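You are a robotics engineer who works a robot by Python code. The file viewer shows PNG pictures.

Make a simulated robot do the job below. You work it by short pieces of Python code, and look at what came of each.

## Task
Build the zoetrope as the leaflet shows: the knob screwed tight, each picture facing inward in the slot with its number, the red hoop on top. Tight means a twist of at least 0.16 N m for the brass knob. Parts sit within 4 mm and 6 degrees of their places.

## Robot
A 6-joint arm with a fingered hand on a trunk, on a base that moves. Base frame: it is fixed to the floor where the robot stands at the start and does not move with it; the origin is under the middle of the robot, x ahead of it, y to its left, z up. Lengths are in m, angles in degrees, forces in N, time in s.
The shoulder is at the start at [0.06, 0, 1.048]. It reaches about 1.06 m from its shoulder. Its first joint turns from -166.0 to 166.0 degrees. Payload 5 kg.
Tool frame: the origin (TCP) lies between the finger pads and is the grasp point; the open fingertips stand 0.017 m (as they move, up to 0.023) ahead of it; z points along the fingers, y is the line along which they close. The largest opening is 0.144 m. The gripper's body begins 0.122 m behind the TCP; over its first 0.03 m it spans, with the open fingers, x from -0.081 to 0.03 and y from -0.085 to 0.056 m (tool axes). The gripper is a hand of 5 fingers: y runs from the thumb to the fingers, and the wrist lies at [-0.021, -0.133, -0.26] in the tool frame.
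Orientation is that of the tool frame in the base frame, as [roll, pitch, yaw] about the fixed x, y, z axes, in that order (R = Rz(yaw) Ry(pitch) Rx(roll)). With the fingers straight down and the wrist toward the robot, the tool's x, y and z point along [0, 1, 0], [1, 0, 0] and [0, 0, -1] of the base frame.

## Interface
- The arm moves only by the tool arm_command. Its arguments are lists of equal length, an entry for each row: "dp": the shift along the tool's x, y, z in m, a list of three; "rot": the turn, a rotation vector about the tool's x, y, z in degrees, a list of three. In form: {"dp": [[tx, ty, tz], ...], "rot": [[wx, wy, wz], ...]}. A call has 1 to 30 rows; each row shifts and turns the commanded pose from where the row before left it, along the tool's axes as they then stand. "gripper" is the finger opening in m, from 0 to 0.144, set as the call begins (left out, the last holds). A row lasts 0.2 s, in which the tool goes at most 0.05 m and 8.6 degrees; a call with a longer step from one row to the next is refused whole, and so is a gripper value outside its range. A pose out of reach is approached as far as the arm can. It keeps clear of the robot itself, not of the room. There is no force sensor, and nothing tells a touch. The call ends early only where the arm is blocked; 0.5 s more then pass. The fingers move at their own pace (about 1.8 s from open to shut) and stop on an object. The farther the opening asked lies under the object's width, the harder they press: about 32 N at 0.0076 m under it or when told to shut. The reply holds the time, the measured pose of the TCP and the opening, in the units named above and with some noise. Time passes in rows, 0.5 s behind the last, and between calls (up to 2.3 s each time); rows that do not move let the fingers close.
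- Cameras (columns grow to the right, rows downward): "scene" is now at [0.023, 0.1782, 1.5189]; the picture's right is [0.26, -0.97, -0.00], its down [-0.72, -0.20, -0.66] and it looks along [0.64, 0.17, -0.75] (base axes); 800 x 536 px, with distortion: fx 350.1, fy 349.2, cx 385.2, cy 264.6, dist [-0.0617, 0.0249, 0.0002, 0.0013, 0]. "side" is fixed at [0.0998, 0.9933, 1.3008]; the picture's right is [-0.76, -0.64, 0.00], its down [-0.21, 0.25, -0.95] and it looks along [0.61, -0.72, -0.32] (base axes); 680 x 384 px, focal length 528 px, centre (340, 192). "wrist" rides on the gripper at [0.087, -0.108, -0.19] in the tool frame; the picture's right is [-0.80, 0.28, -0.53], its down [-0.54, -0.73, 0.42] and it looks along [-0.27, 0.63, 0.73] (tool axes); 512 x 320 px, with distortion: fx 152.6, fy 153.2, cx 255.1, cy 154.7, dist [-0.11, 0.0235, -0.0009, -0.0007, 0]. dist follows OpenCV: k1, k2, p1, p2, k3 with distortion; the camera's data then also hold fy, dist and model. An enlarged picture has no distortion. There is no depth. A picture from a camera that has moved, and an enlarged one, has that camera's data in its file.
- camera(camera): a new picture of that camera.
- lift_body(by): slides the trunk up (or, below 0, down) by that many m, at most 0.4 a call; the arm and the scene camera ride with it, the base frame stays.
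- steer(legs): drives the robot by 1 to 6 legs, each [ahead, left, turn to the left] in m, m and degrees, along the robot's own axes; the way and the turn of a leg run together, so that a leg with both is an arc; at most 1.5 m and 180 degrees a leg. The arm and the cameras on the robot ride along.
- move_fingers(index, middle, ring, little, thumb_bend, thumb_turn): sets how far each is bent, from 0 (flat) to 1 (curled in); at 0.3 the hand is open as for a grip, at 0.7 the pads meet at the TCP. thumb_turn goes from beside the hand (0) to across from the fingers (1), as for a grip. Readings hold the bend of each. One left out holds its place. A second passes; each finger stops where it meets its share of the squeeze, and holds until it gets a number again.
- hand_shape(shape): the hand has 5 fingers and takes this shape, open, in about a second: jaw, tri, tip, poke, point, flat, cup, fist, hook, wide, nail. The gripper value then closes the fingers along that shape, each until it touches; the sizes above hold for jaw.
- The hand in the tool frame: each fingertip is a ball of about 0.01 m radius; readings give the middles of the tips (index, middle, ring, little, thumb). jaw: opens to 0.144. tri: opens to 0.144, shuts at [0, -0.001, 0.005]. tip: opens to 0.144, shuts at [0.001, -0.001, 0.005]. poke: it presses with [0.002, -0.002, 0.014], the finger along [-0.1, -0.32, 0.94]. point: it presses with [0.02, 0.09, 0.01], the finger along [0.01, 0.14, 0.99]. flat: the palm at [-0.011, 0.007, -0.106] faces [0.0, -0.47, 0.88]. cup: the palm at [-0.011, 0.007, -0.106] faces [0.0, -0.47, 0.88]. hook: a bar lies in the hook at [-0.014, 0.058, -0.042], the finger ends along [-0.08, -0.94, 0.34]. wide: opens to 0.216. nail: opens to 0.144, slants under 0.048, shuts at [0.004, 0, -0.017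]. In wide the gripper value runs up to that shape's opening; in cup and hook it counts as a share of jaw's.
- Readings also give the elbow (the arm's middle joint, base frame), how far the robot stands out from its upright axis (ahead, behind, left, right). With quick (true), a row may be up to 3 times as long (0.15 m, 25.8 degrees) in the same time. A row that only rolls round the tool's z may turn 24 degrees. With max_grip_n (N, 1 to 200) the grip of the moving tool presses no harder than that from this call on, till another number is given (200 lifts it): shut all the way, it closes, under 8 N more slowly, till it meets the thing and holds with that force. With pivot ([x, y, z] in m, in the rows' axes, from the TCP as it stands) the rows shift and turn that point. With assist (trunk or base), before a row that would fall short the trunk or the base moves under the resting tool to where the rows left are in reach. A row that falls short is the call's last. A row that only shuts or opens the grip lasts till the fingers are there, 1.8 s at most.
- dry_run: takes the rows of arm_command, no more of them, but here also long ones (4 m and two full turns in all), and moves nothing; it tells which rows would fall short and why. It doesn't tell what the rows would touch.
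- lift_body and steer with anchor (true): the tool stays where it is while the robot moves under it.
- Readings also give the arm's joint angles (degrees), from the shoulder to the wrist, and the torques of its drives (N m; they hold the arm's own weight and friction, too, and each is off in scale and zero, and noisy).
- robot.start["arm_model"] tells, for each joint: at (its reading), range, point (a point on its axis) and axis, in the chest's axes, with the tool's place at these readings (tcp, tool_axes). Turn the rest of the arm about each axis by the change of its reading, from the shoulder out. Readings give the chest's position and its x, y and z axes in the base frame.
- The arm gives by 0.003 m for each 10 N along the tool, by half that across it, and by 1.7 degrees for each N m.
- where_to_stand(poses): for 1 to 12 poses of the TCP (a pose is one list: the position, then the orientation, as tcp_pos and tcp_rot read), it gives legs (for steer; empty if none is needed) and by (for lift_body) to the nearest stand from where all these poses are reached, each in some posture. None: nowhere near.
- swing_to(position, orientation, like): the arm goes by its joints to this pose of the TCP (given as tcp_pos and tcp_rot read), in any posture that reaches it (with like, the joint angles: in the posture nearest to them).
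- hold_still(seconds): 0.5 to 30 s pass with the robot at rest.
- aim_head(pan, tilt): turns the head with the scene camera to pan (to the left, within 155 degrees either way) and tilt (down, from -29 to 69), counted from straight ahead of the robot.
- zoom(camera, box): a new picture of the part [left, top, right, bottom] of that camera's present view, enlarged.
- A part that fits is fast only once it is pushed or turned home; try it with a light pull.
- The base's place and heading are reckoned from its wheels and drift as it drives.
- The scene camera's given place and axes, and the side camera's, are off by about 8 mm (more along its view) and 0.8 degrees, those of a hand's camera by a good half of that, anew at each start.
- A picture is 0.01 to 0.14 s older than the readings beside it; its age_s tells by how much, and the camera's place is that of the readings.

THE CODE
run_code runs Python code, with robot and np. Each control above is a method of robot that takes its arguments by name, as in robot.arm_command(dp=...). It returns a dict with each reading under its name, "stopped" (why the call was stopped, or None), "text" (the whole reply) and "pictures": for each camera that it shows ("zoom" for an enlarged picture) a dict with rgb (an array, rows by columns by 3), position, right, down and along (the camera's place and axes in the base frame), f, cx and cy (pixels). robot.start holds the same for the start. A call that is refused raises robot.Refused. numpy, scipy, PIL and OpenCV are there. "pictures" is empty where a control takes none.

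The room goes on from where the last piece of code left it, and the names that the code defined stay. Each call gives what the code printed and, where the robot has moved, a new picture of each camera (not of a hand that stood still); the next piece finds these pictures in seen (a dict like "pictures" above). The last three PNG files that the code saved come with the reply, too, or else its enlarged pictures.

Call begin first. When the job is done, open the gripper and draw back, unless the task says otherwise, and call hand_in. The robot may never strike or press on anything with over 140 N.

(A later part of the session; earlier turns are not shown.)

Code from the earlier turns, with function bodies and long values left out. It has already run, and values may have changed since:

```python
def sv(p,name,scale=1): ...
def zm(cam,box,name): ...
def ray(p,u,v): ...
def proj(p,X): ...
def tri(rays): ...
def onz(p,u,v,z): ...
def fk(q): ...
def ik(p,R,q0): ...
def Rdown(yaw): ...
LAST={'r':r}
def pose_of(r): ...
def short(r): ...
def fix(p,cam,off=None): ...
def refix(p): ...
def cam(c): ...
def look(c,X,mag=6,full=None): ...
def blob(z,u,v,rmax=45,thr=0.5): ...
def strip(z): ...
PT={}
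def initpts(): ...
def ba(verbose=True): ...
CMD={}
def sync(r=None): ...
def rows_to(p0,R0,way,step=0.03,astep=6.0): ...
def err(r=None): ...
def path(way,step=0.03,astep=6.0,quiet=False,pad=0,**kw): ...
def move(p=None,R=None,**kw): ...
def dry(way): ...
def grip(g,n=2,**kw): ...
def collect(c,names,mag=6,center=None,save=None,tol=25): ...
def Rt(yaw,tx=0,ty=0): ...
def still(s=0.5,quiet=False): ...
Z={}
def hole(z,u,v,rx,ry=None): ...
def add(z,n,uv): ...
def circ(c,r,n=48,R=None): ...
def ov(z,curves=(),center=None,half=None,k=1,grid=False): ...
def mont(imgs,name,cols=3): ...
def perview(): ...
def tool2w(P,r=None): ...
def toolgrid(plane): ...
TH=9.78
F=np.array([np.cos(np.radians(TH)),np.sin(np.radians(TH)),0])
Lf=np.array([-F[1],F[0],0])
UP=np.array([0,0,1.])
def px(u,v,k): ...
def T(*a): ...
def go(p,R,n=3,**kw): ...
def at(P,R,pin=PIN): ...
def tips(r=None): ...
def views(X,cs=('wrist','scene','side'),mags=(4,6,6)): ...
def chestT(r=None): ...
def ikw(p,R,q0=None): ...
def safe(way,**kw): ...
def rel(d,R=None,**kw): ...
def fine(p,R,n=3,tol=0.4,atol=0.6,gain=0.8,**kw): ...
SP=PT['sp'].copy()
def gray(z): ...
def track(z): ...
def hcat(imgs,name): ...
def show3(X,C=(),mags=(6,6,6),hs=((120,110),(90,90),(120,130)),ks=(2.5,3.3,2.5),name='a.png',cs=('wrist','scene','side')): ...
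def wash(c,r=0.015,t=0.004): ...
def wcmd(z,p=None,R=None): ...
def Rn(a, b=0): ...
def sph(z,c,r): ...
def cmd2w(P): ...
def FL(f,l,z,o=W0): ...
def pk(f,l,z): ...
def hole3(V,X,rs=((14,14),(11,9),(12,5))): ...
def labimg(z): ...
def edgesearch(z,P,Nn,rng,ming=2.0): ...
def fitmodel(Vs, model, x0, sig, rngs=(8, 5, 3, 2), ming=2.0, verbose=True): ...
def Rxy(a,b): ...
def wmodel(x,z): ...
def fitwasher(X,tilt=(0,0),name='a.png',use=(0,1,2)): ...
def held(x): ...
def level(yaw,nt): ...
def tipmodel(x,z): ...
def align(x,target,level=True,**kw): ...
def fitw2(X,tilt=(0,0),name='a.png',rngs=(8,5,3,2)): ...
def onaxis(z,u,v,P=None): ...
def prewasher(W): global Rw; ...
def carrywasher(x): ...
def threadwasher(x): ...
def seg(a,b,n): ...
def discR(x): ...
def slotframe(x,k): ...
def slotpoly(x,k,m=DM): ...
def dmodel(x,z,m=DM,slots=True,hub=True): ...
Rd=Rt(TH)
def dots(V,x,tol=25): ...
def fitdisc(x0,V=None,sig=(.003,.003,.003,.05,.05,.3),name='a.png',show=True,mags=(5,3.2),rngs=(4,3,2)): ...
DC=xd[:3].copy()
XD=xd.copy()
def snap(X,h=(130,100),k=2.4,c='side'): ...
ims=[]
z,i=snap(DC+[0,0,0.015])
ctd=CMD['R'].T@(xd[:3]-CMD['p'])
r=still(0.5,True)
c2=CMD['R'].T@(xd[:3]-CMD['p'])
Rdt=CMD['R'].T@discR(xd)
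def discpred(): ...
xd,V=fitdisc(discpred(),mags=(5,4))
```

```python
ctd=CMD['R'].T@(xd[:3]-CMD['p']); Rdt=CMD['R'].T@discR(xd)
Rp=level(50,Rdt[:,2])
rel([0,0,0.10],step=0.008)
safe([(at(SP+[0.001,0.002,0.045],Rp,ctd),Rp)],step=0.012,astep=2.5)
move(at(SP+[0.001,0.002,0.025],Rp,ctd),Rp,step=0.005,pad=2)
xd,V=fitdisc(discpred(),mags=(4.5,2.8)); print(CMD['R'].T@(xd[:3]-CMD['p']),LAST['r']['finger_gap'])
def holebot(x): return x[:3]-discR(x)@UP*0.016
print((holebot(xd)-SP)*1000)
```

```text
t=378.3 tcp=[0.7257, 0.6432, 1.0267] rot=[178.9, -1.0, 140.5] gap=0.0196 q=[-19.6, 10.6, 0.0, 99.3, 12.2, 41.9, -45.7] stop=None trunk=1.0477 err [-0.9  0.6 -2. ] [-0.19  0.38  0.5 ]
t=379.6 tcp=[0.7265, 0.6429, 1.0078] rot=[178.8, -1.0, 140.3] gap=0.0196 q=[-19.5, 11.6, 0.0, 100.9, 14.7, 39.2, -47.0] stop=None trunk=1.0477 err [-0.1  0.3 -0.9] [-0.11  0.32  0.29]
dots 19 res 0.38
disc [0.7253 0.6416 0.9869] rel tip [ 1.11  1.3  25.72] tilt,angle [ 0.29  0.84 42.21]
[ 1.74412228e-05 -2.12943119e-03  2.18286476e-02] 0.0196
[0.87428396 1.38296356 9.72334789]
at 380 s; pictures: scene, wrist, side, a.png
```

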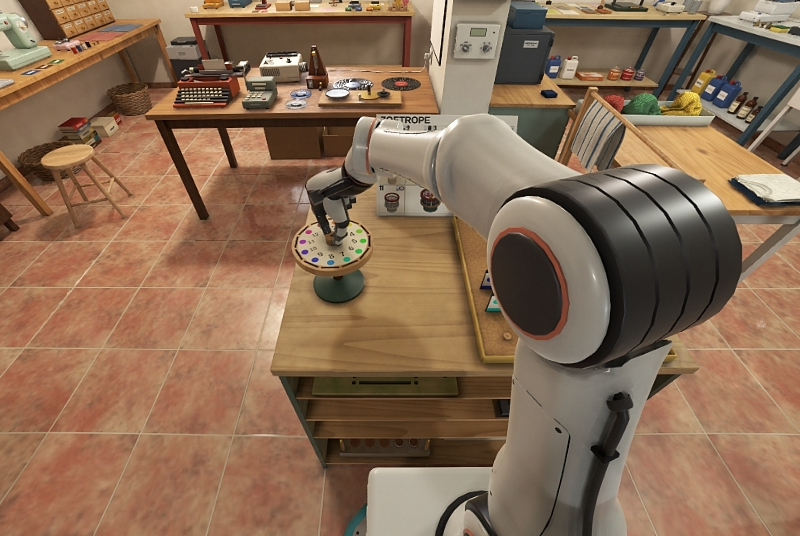

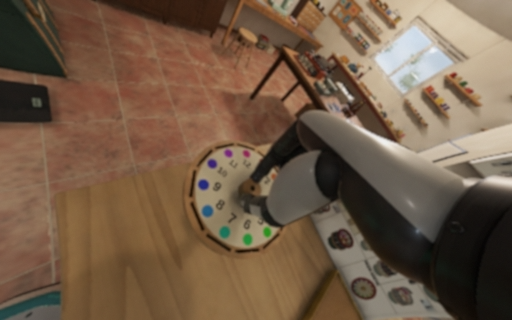

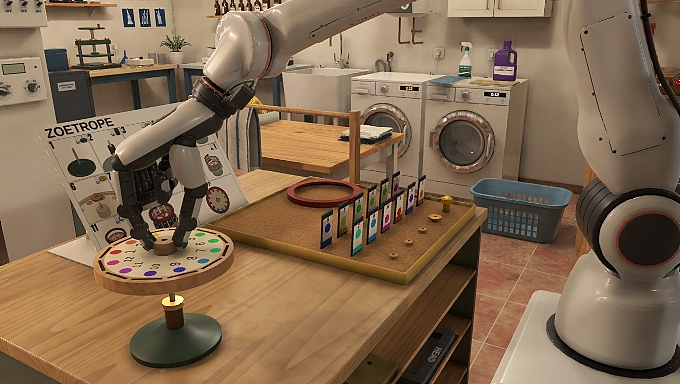

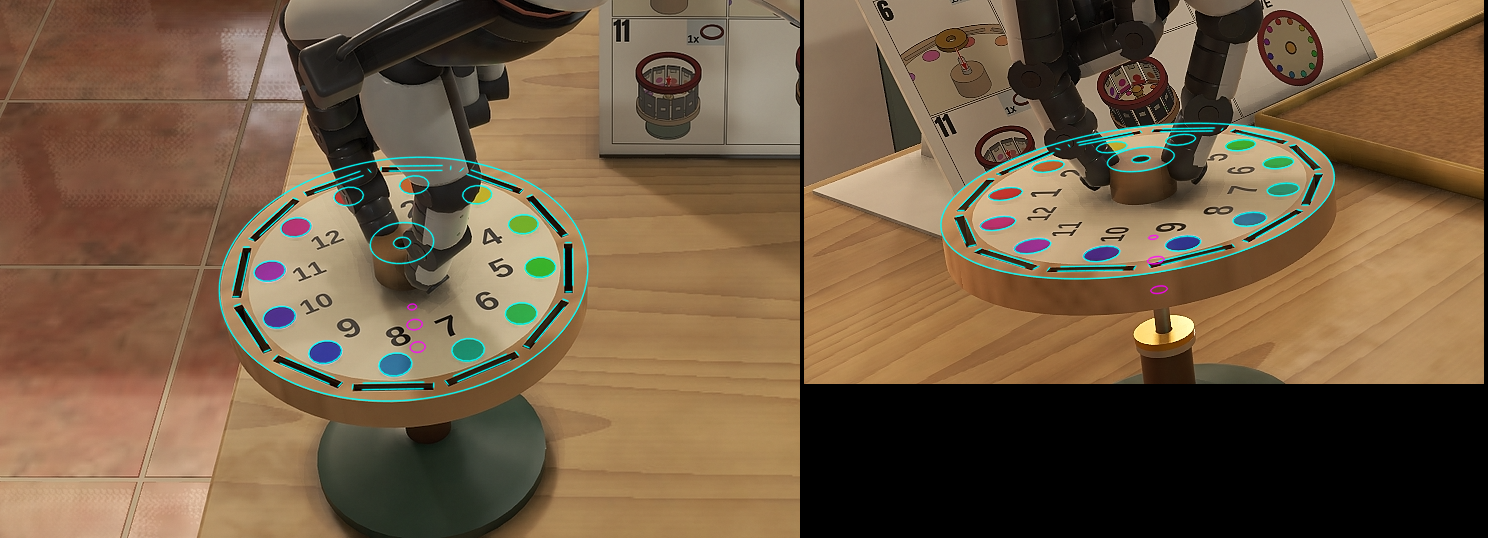

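```python
AX=SP+[-0.0002,-0.0002,0]
def dstep(dz,corr=0.7,lev=False,show=False,step=0.002):
    global xd
    d=AX-holebot(xd); d[2]=0
    dR=Rxy(xd[3],xd[4]-np.radians(0.2)).T if lev else np.eye(3); hb=holebot(xd)
    move(hb+dR@(CMD['p']-hb)+d*corr+[0,0,dz],dR@CMD['R'],step=step,quiet=True,pad=1)
    x0=xd.copy(); x0[:3]+=d*corr+[0,0,dz]
    xd,V=fitdisc(x0,mags=(4.5,2.8),show=show); print('  bottom',((holebot(xd)-AX)*1000).round(2),'in tool',(CMD['R'].T@(xd[:3]-CMD['p'])*1000).round(1),LAST['r']['joint torques'],LAST['r']['finger_gap'])
dstep(-0.005,0.9,True); dstep(-0.002)
assert np.linalg.norm((holebot(xd)-AX)[:2])<0.001
dstep(-0.007); dstep(-0.006,show=True)
```

```text
dots 19 res 0.38
disc [0.7241 0.6401 0.982 ] rel tip [-0.1  -0.19 20.87] tilt,angle [ 0.1   0.33 42.13]
  bottom [0.01 0.04 4.87] in tool [-0.  -2.3 21.7] [0.35, -26.85, 1.43, -16.27, 1.0, -1.9, 0.29] 0.0196
dots 19 res 0.37
disc [0.7242 0.6403 0.9803] rel tip [ 2.000e-02 -1.000e-02  1.915e+01] tilt,angle [-0.07  0.06 42.19]
  bottom [0.2  0.17 3.15] in tool [ 0.  -2.  21.4] [0.43, -26.75, 1.46, -16.39, 1.03, -1.83, 0.25] 0.0196
dots 19 res 0.33
disc [0.7244 0.6403 0.9724] rel tip [2.100e-01 1.000e-02 1.127e+01] tilt,angle [-0.25 -0.15 42.2 ]
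  bottom [ 0.45  0.14 -4.72] in tool [-0.2 -1.7 22.3] [0.36, -26.7, 1.35, -16.44, 1.06, -1.78, 0.25] 0.0196
dots 18 res 0.28
disc [0.7241 0.6399 0.9666] rel tip [-0.15 -0.4   5.47] tilt,angle [-0.17  0.18 42.08]
  bottom [  0.    -0.25 -10.53] in tool [-0.3 -2.  22.1] [0.23, -27.17, 1.35, -16.0, 1.07, -1.82, 0.25] 0.0196
at 383 s; pictures: scene, wrist, side, a.png
```

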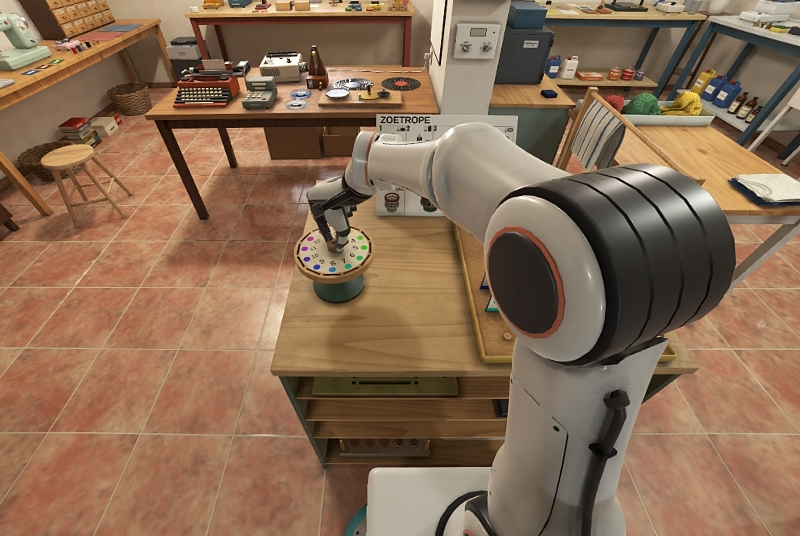

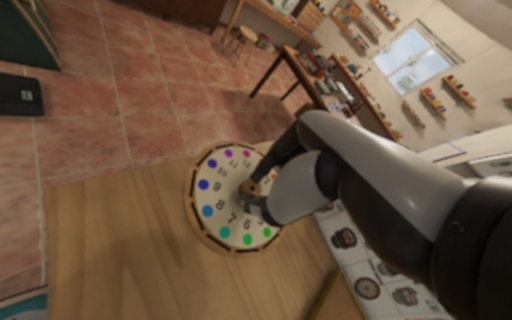

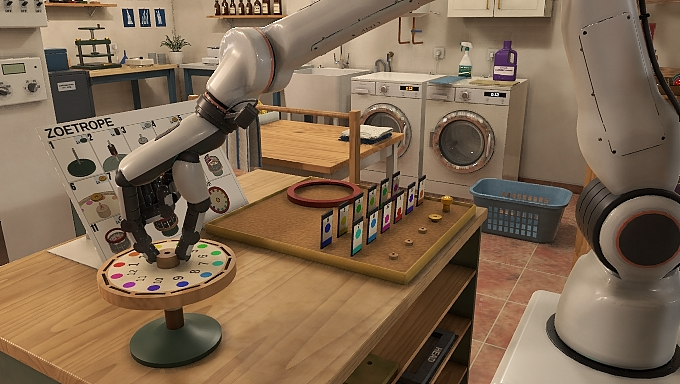

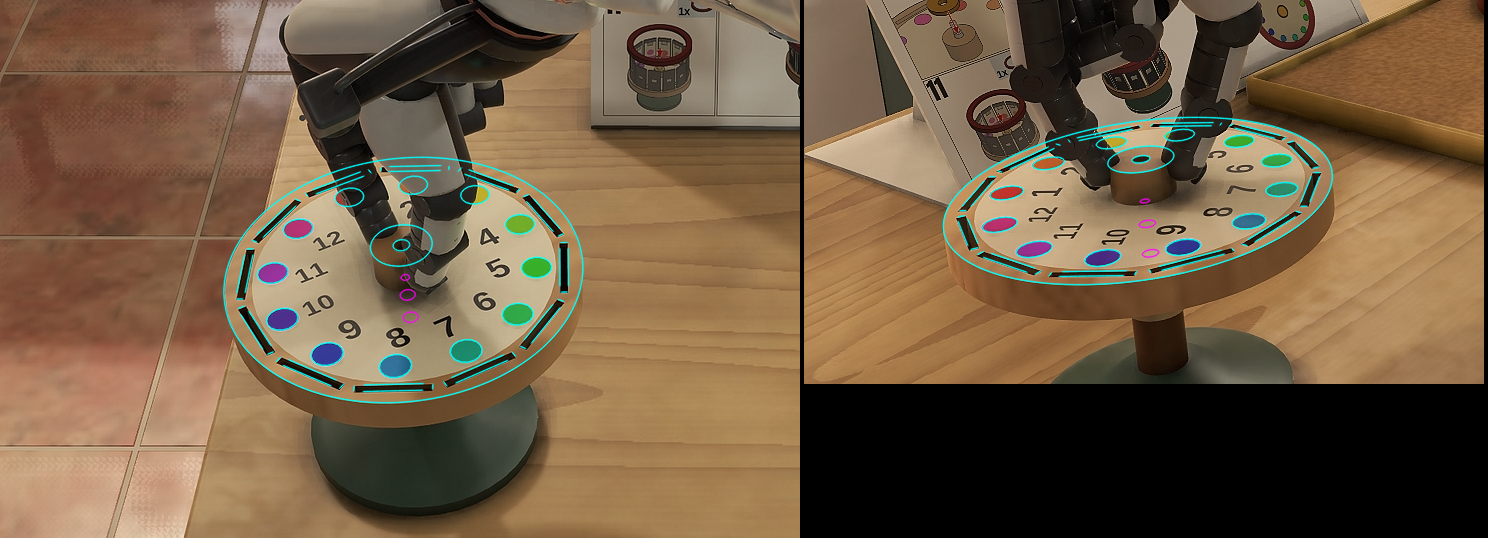

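```python
for dz in (-0.006,-0.010,-0.012,-0.010,-0.004):
    z0=xd[2]; dstep(dz,0.5,show=(dz==-0.004))
    if xd[2]-z0>dz+0.002: print('held up'); break
```

```text
dots 18 res 0.27
disc [0.7238 0.6402 0.9609] rel tip [-0.41 -0.07 -0.27] tilt,angle [-0.23  0.12 41.99]
  bottom [ -0.24   0.06 -16.27] in tool [-0.  -2.  21.8] [0.59, -27.42, 1.46, -16.06, 0.99, -1.69, 0.22] 0.0196
dots 18 res 0.24
disc [0.7239 0.6405 0.9507] rel tip [ -0.26   0.24 -10.47] tilt,angle [-0.11  0.24 41.83]
  bottom [ -0.13   0.41 -26.47] in tool [ 0.2 -1.7 22. ] [0.35, -26.95, 1.44, -15.8, 1.01, -1.83, 0.25] 0.0196
dots 18 res 0.23
disc [0.7238 0.6401 0.9382] rel tip [ -0.42  -0.24 -22.92] tilt,angle [-8.300e-01 -2.000e-02  4.211e+01]
  bottom [ -0.22  -0.28 -38.91] in tool [ 0.2 -2.1 22.5] [0.24, -26.5, 1.44, -15.49, 1.06, -1.75, 0.22] 0.0203
dots 18 res 0.19
disc [0.7237 0.6402 0.9283] rel tip [ -0.48  -0.1  -32.82] tilt,angle [-0.81  0.33 42.19]
  bottom [ -0.38  -0.13 -48.81] in tool [ 0.3 -2.2 22.4] [0.14, -26.8, 1.34, -15.36, 1.1, -1.6, 0.24] 0.0203
dots 18 res 0.2
disc [0.7242 0.64   0.9262] rel tip [ -0.05  -0.28 -34.93] tilt,angle [-2.000e-02  4.900e-01  4.217e+01]
  bottom [ 1.000e-02 -9.000e-02 -5.093e+01] in tool [-0.  -2.2 20.5] [0.97, -25.34, 1.61, -13.55, 0.65, -1.37, 0.13] 0.0203
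at 390 s; pictures: scene, wrist, side, a.png
```

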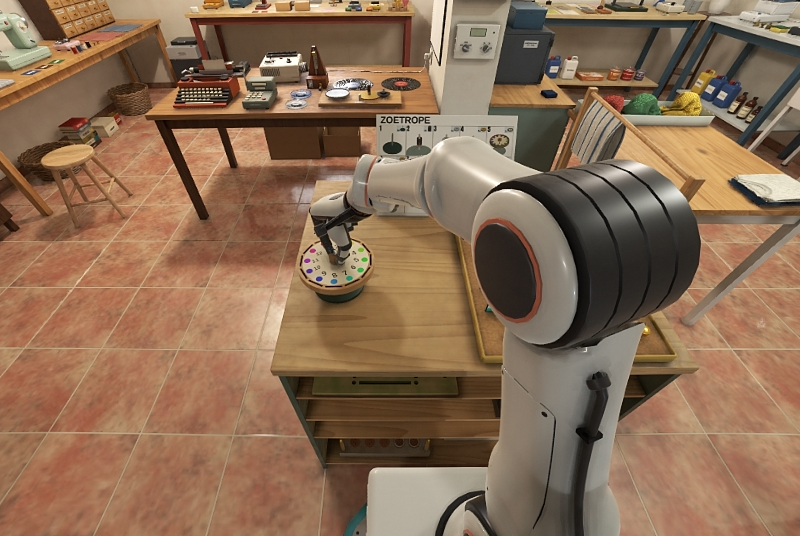

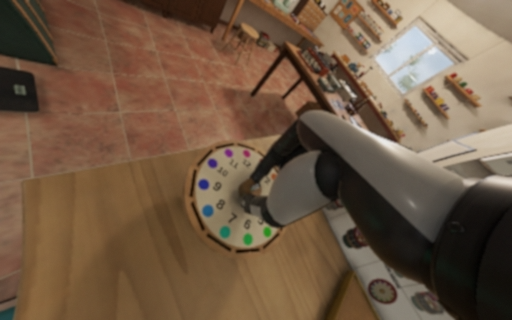

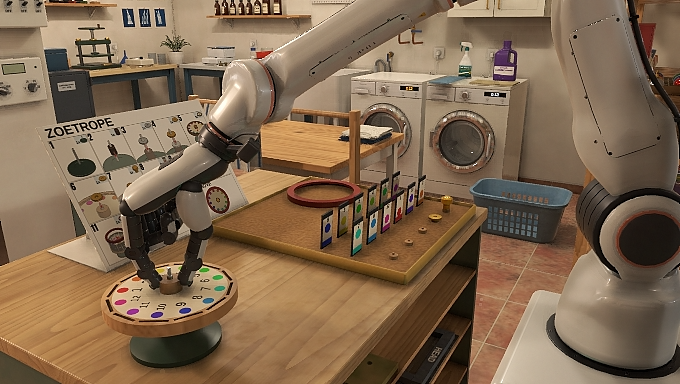

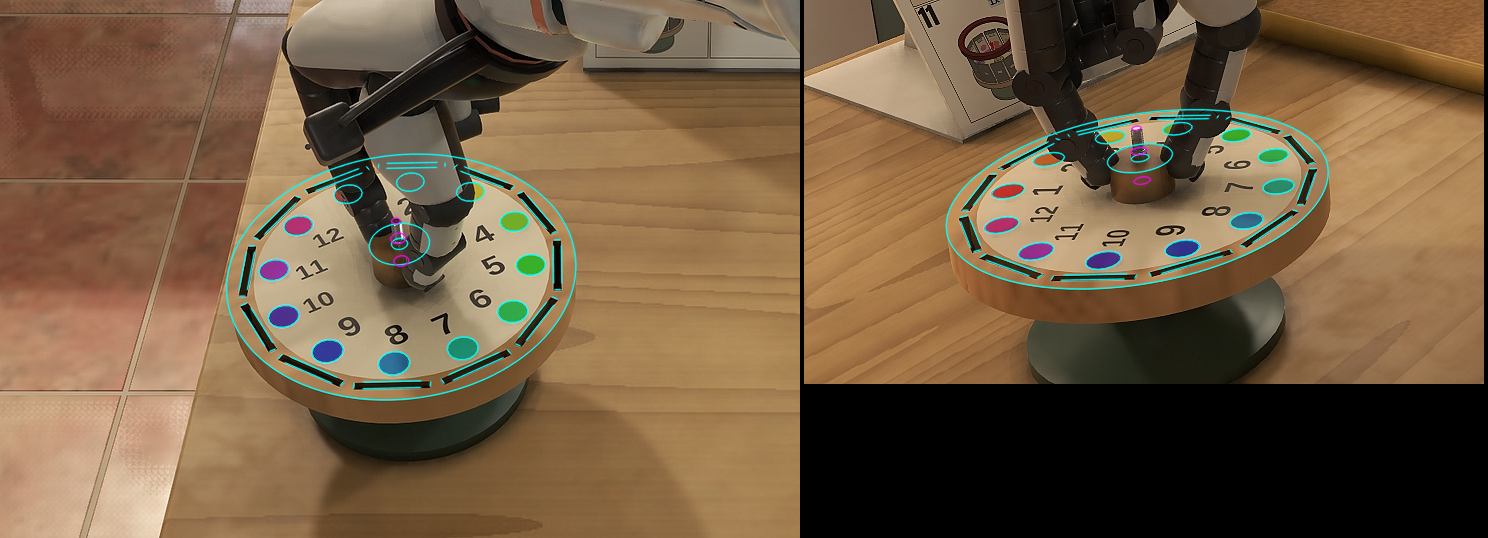

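```python
grip(0.05,n=4); rel([0,0,0.08],step=0.015)
xd,V=fitdisc(xd,mags=(4.5,2.8),show=False)
z=look('side',SP-[0,0,0.02],6); sv(z,'a.png')
KN=np.array([0.672,-0.07,0.885])
V=views(KN,cs=('scene','side'),mags=(6,6)); Z['knob']=V
hcat([ov(z,[],KN,(90,90),5,True) for z in V],'b.png')
```

```text
grip 0.0523 [-0.0002, 0.0356, 0.0046] [0.0003, -0.036, 0.0035] [0.56, 0.93, 0.95, 0.96, 0.55, 1.0] err [ 0.5  0.3 -0.5] [-0.17  0.08  0.39]
dots 23 res 0.2
disc [0.724  0.6402 0.926 ] rel tip [ -0.24  -0.13 -35.17] tilt,angle [-0.13  0.33 42.08]
at 394 s; pictures: scene, wrist, side, a.png, b.png
```

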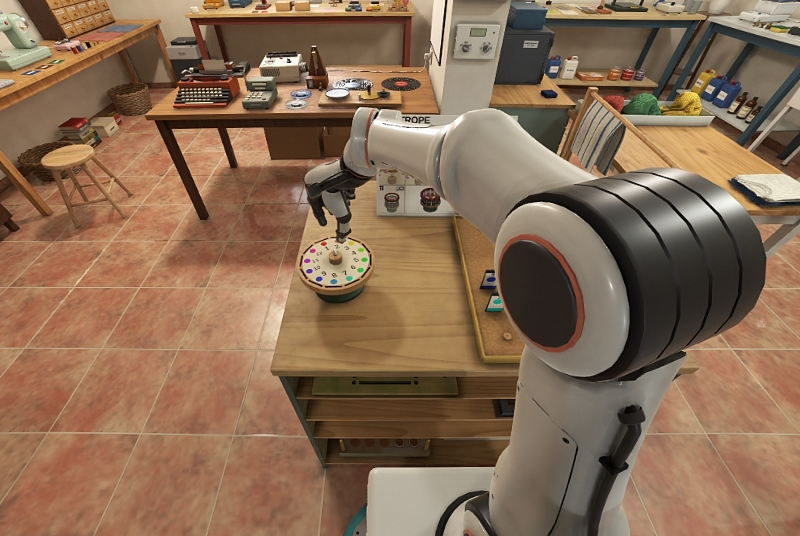

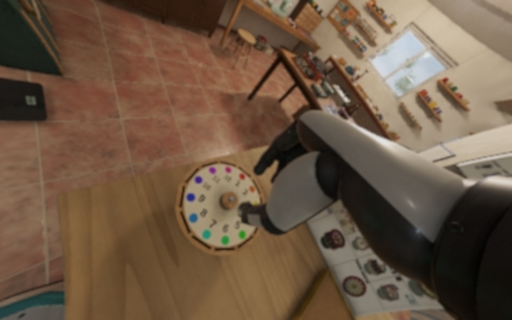

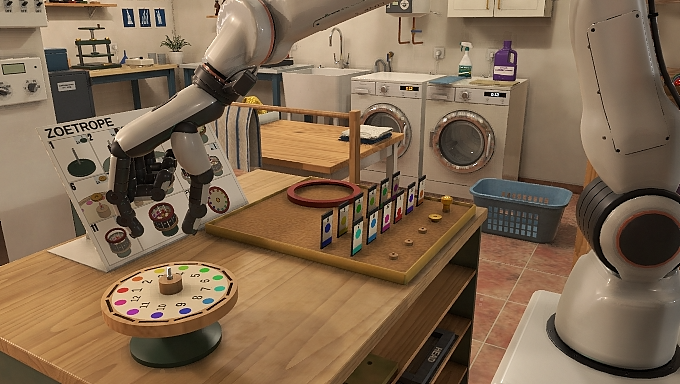

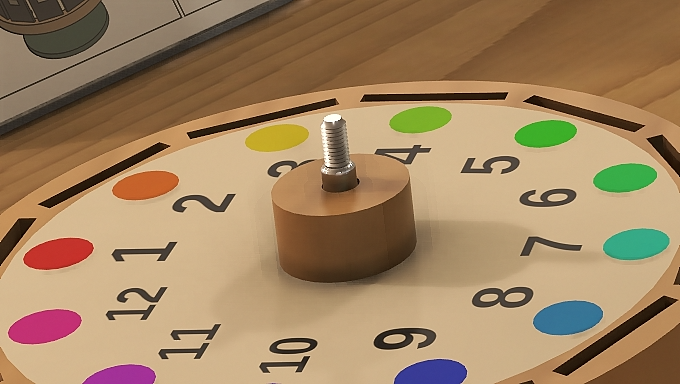

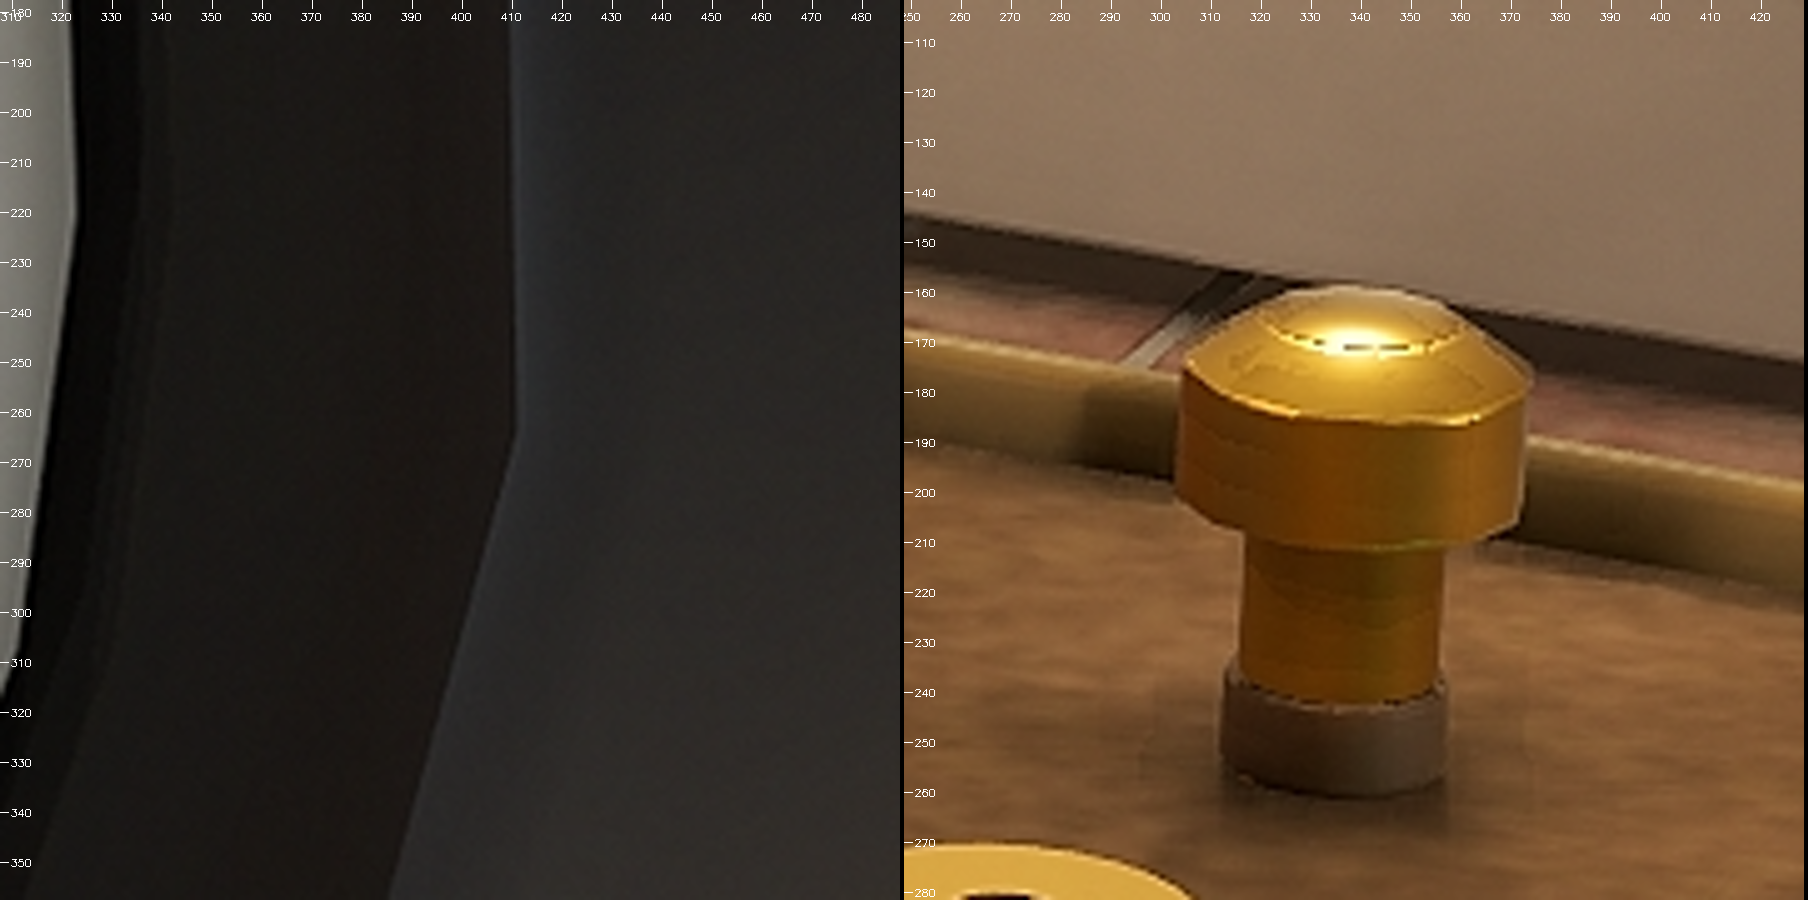

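```python
XD=xd.copy()
rel([0,0,0.03]); robot.hand_shape(shape='nail'); still(1.0,True); grip(0.037,n=4)
W2=PT['w2'].copy(); Rw=Rt(TH-118,0,0)
P=at(W2,Rw,np.array([0.003,0,0]))+[-0.001,0.0,0]; P[2]=W2[2]-0.0128
safe([([0.70,0.40,1.06],Rt(10)),(P+[0,0.05,0.16],Rw),(P+[0,0,0.12],Rw)],quiet=True)
move(P+[0,0,0.05],Rw,step=0.015,quiet=True); move(P+[0,0,0.016],Rw,step=0.005,pad=1)
W=W2; V=views(W,mags=(4,6,6)); V[0]=wcmd(V[0])
x=fitmodel([V[0]],lambda x,z:wmodel([x[0],x[1],W[2],0,0],z),W[:2],[.002]*2,rngs=(10,6,3,2))
Xw=np.r_[x,W[2]]; print('tool',(CMD['R'].T@(Xw-CMD['p'])).round(4),'vs map',((Xw-W)*1000).round(1))
hcat([ov(z,wmodel([*(Xw if z is V[0] else W),0,0],z),W,(150,150),2,True) for z in V],'a.png')
```

```text
grip 0.0376 [0.0019, 0.0287, -0.0154] [0.002, -0.0301, -0.018] [0.7, 0.93, 0.95, 0.96, 0.48, 1.0] err [ 0.3 -0.1 -1.3] [-0.17  0.08  0.39]
t=410.3 tcp=[0.6585, 0.0037, 0.873] rot=[-179.8, 0.2, -18.0] gap=0.0376 q=[26.1, 17.4, 0.0, 113.7, -63.4, 69.8, 99.6] stop=None trunk=1.0483 err [ 3.  -0.7 -0.3] [0.25 0.13 0.22]
fit: n 82 of 92 med px 0.23
tool [0.0023 0.0023 0.0032] vs map [-2.3 -2.   0. ]
at 410 s; pictures: scene, wrist, side, a.png
```

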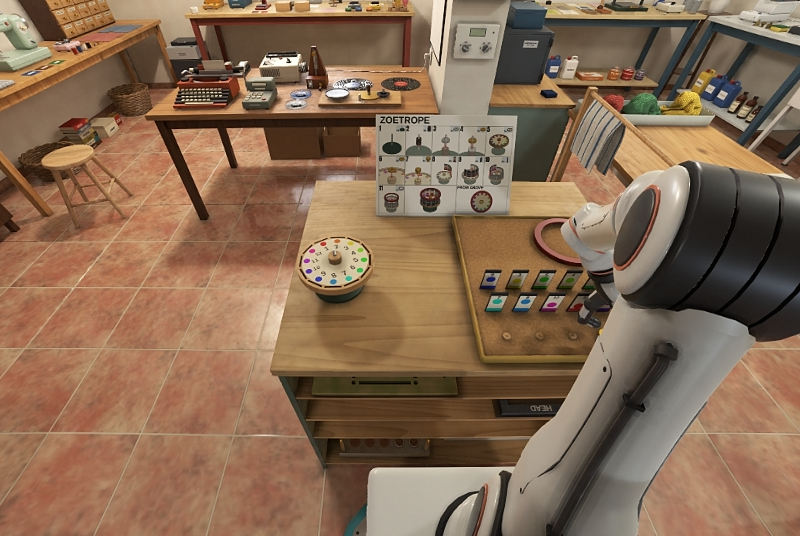

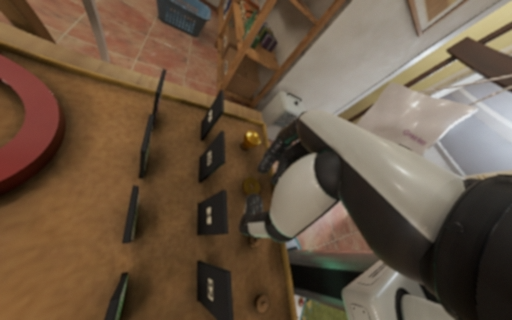

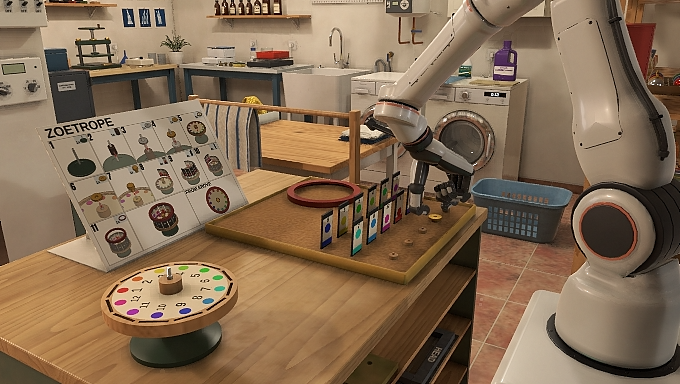

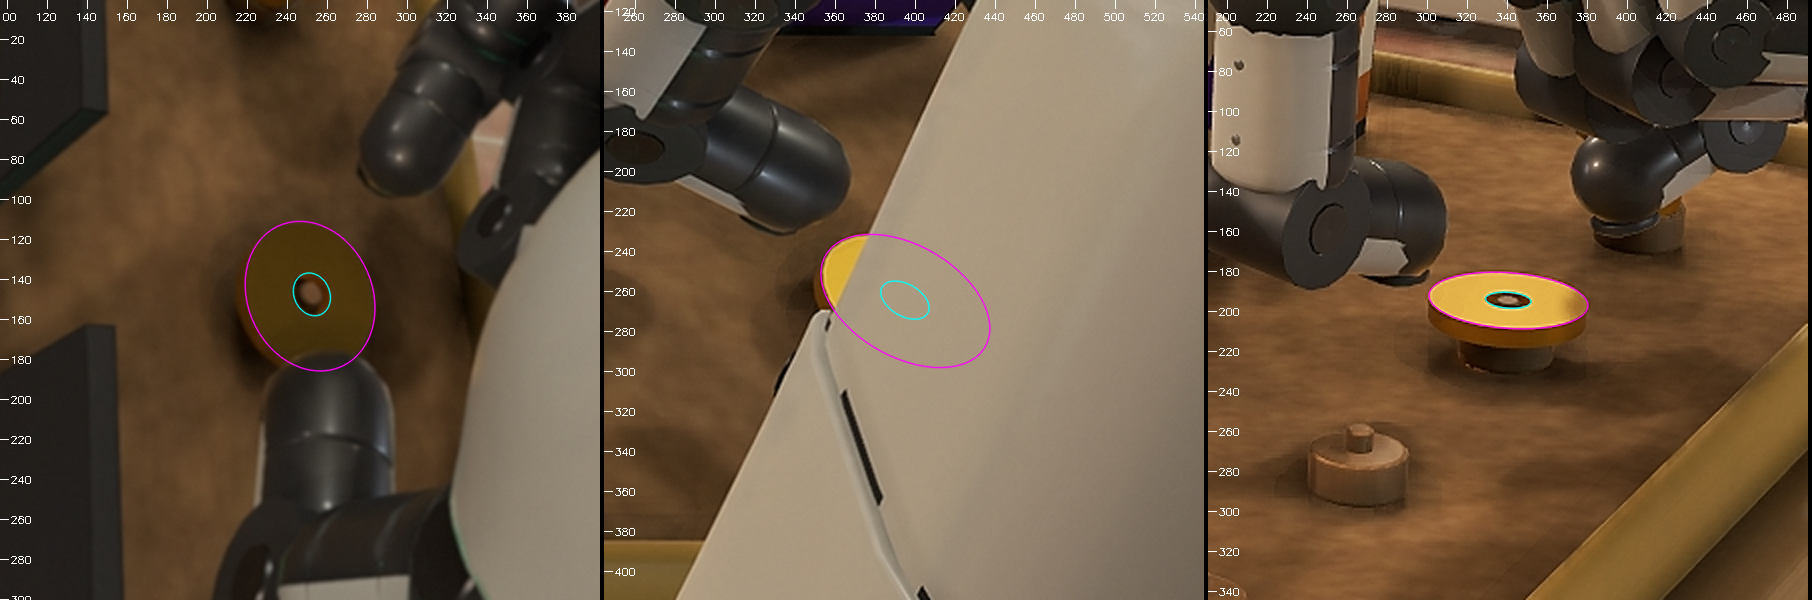

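```python
rel(CMD['R']@np.array([-0.0005,0.0020,0])+[0,0,-0.016],step=0.003,pad=1); print(LAST['r']['joint torques'])
r=grip(0.0,n=8,max_grip_n=5); print(r['joint torques'])
rel([0,0,0.0065],step=0.0015); r=still(1); print(r['finger_gap'],r['fingertips'])
x,V=fitwasher(W2+[0,0,0.0035],use=(0,2))
```

```text
[0.75, -22.91, 1.42, -10.43, -1.97, 0.18, 0.26]
grip 0.0202 [0.0043, 0.0175, -0.016] [0.0035, -0.0251, -0.0177] [0.73, 0.99, 1.0, 1.0, 0.48, 1.0] err [3.8 0.  1.7] [0.22 0.03 0.12]
[0.18, -21.7, 1.54, -9.43, -1.53, 0.26, 0.14]
still [0.6568, 0.0024, 0.8634] [-179.8, 0.2, -18.1] err [ 2.4 -0.3 -0.4] [0.25 0.13 0.12]
0.0183 [[0.0035, 0.0188, -0.015], [-0.0132, -0.0049, -0.0779], [-0.0358, -0.0088, -0.0875], [-0.0515, -0.0105, -0.0953], [0.0028, -0.0242, -0.0175]]
fit: n 127 of 184 med px 0.43
centre [0.6594 0.0039 0.8733] tilt [-1.2  6.5] tool [ 0.0044 -0.0027 -0.0095]
at 417 s; pictures: scene, wrist, side, a.png
```

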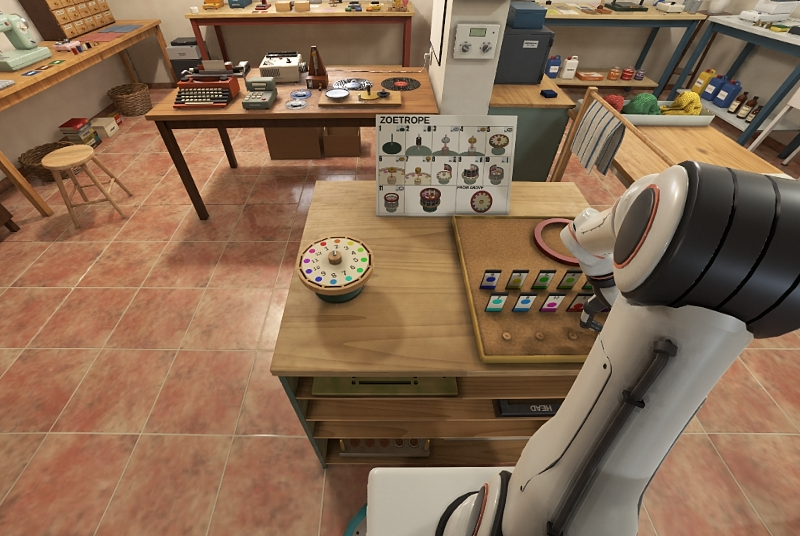

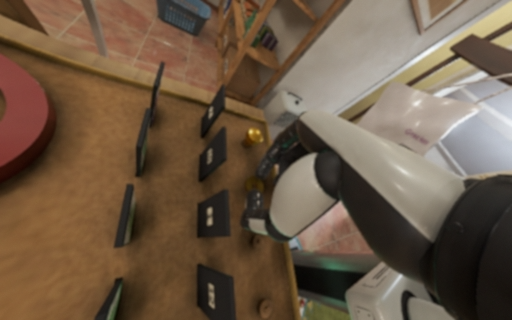

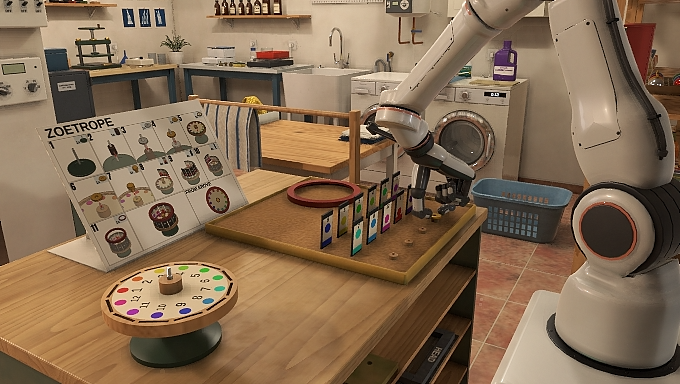

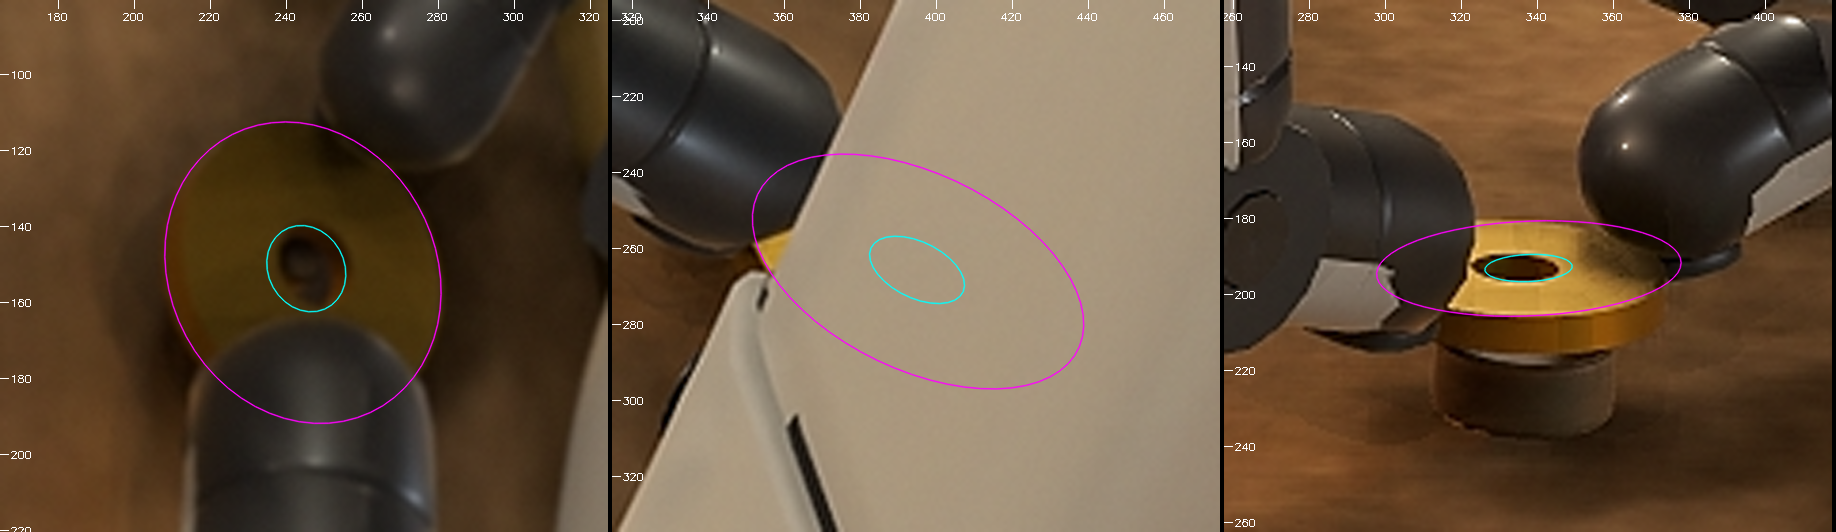

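```python
rel([0,0,0.010],step=0.003); r=still(1,True); print(r['finger_gap'])
X=W2+[0.0015,0.001,0.0135]; z=look('side',X,6); xs=fitmodel([z],wmodel,[*X,0,0],[.002]*3+[.1]*2); print(xs[:3]-W2,np.degrees(xs[3:]))
hcat([ov(z,wmodel(xs,z),X,(80,70),3.8,True)],'b.png')
assert xs[2]-W2[2]>0.011
x,V=carrywasher(np.r_[cmd2w([0.0033,-0.0005,-0.0098])[0],xs[3:]])
```

```text
0.0183
fit: n 80 of 92 med px 0.22
[0.00170259 0.00053841 0.01321001] [0.93166869 2.57928781]
t=431.1 tcp=[0.7287, 0.6421, 0.9619] rot=[179.9, -2.9, 160.4] gap=0.0168 q=[-15.2, 20.6, 0.0, 95.2, 26.1, 52.6, -82.0] stop=None trunk=1.0478 err [ 0.7 -0.2 -3.3] [0.07 0.14 0.4 ]
fit: n 161 of 184 med px 0.25
rel tip [ 0.38 -0.44  8.82] tilt [-0.5  1.2]
at 431 s; pictures: scene, wrist, side, b.png, a.png
```

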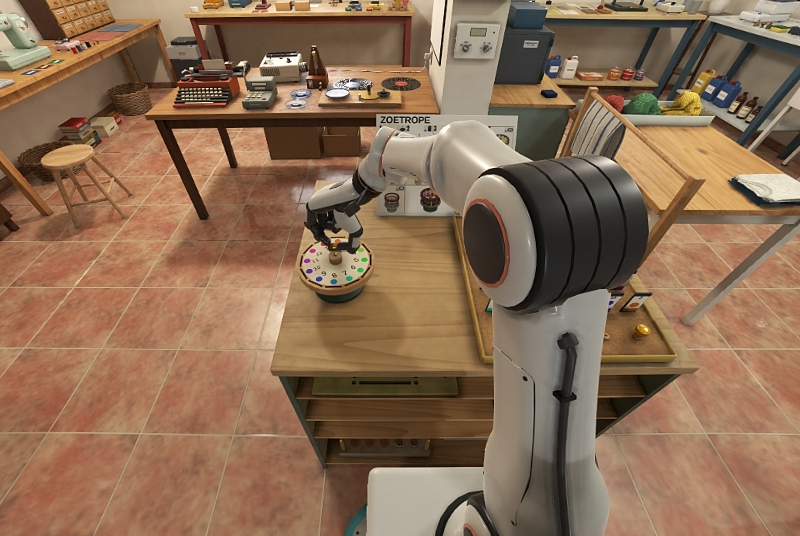

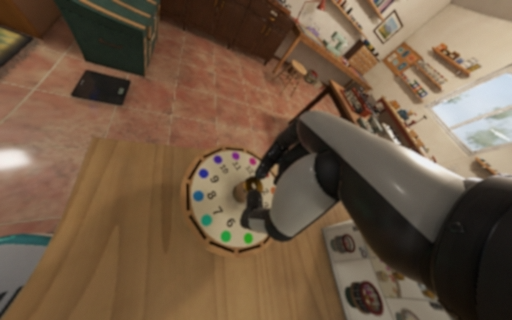

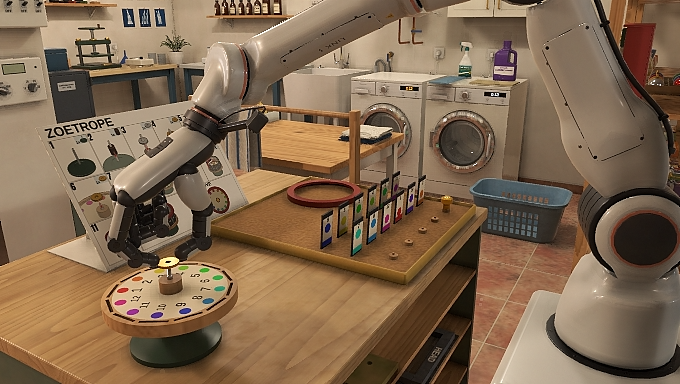

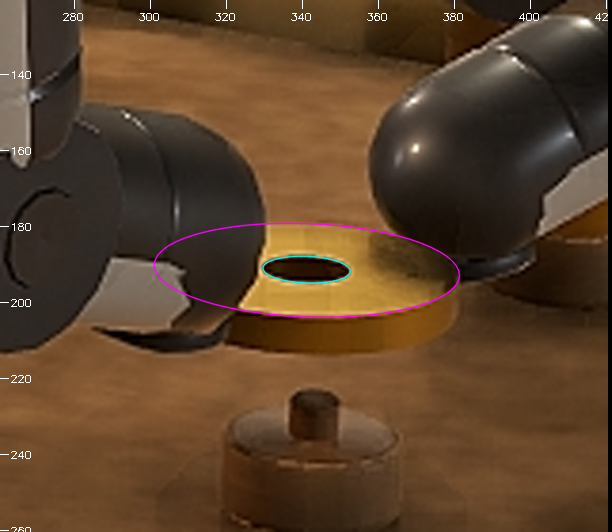

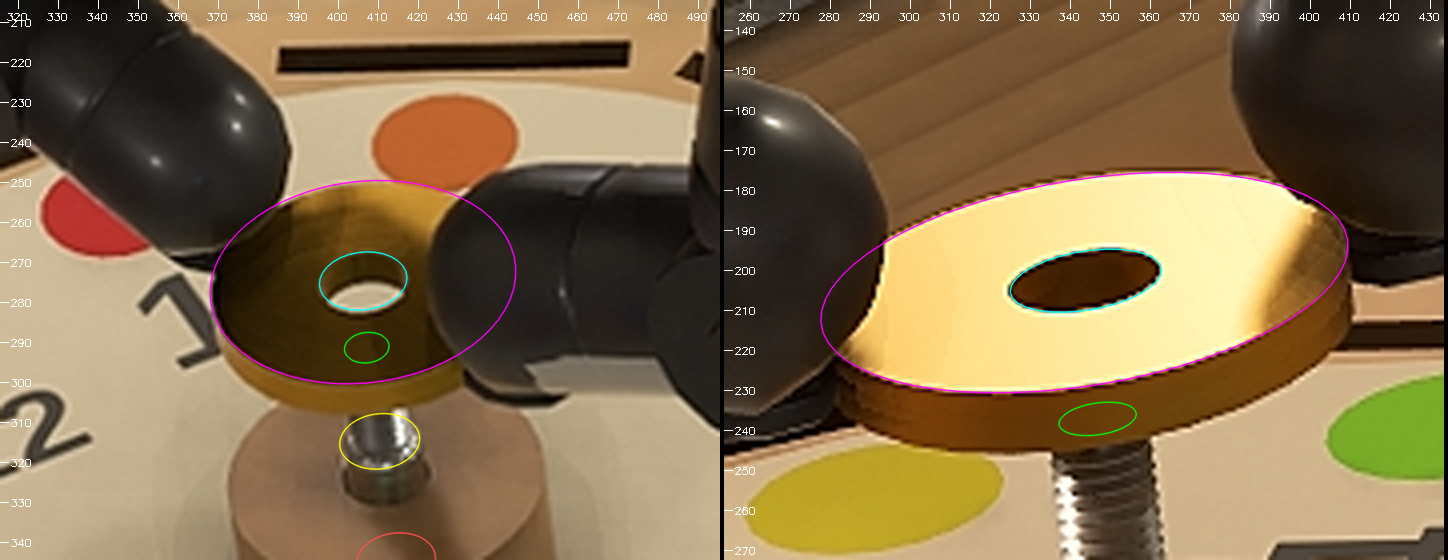

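```python
d=AX-x[:3]; d[2]=0
rel(d*0.7+[0,0,-0.0125],step=0.002); x,V=fitw2(SP+[0,0,-0.004],name='a.png')
d=AX-x[:3]; d[2]=0
rel(d*0.6+[0,0,(0.9487-x[2])],step=0.002); x,V=fitw2(np.r_[SP[:2],0.949],name='a.png'); print(LAST['r']['joint torques'])
grip(0.046,n=4); rel([0,0,0.08],step=0.015)
z=look('side',SP-[0,0,0.015],6); sv(z,'b.png')
x,V=fitw2(np.r_[SP[:2],0.948],name='c.png')
```

```text
fit: n 151 of 184 med px 0.24
rel tip [-0.41 -0.07 -3.52] tilt [-0.6  1.2]
fit: n 152 of 184 med px 0.23
rel tip [ -0.44  -0.06 -12.47] tilt [-2.  -1.8]
[0.59, -27.88, 1.47, -13.37, 1.68, -0.22, 0.15]
grip 0.0434 [0.0019, 0.0332, -0.0159] [0.0012, -0.0353, -0.0179] [0.68, 0.93, 0.95, 0.96, 0.48, 1.0] err [ 0.5 -0.5 -1.8] [0.07 0.14 0.4 ]
fit: n 181 of 184 med px 0.22
rel tip [-4.400e-01 -1.000e-02 -1.357e+01] tilt [-0.1  0.2]
at 438 s; pictures: scene, wrist, side, a.png, b.png, c.png
```

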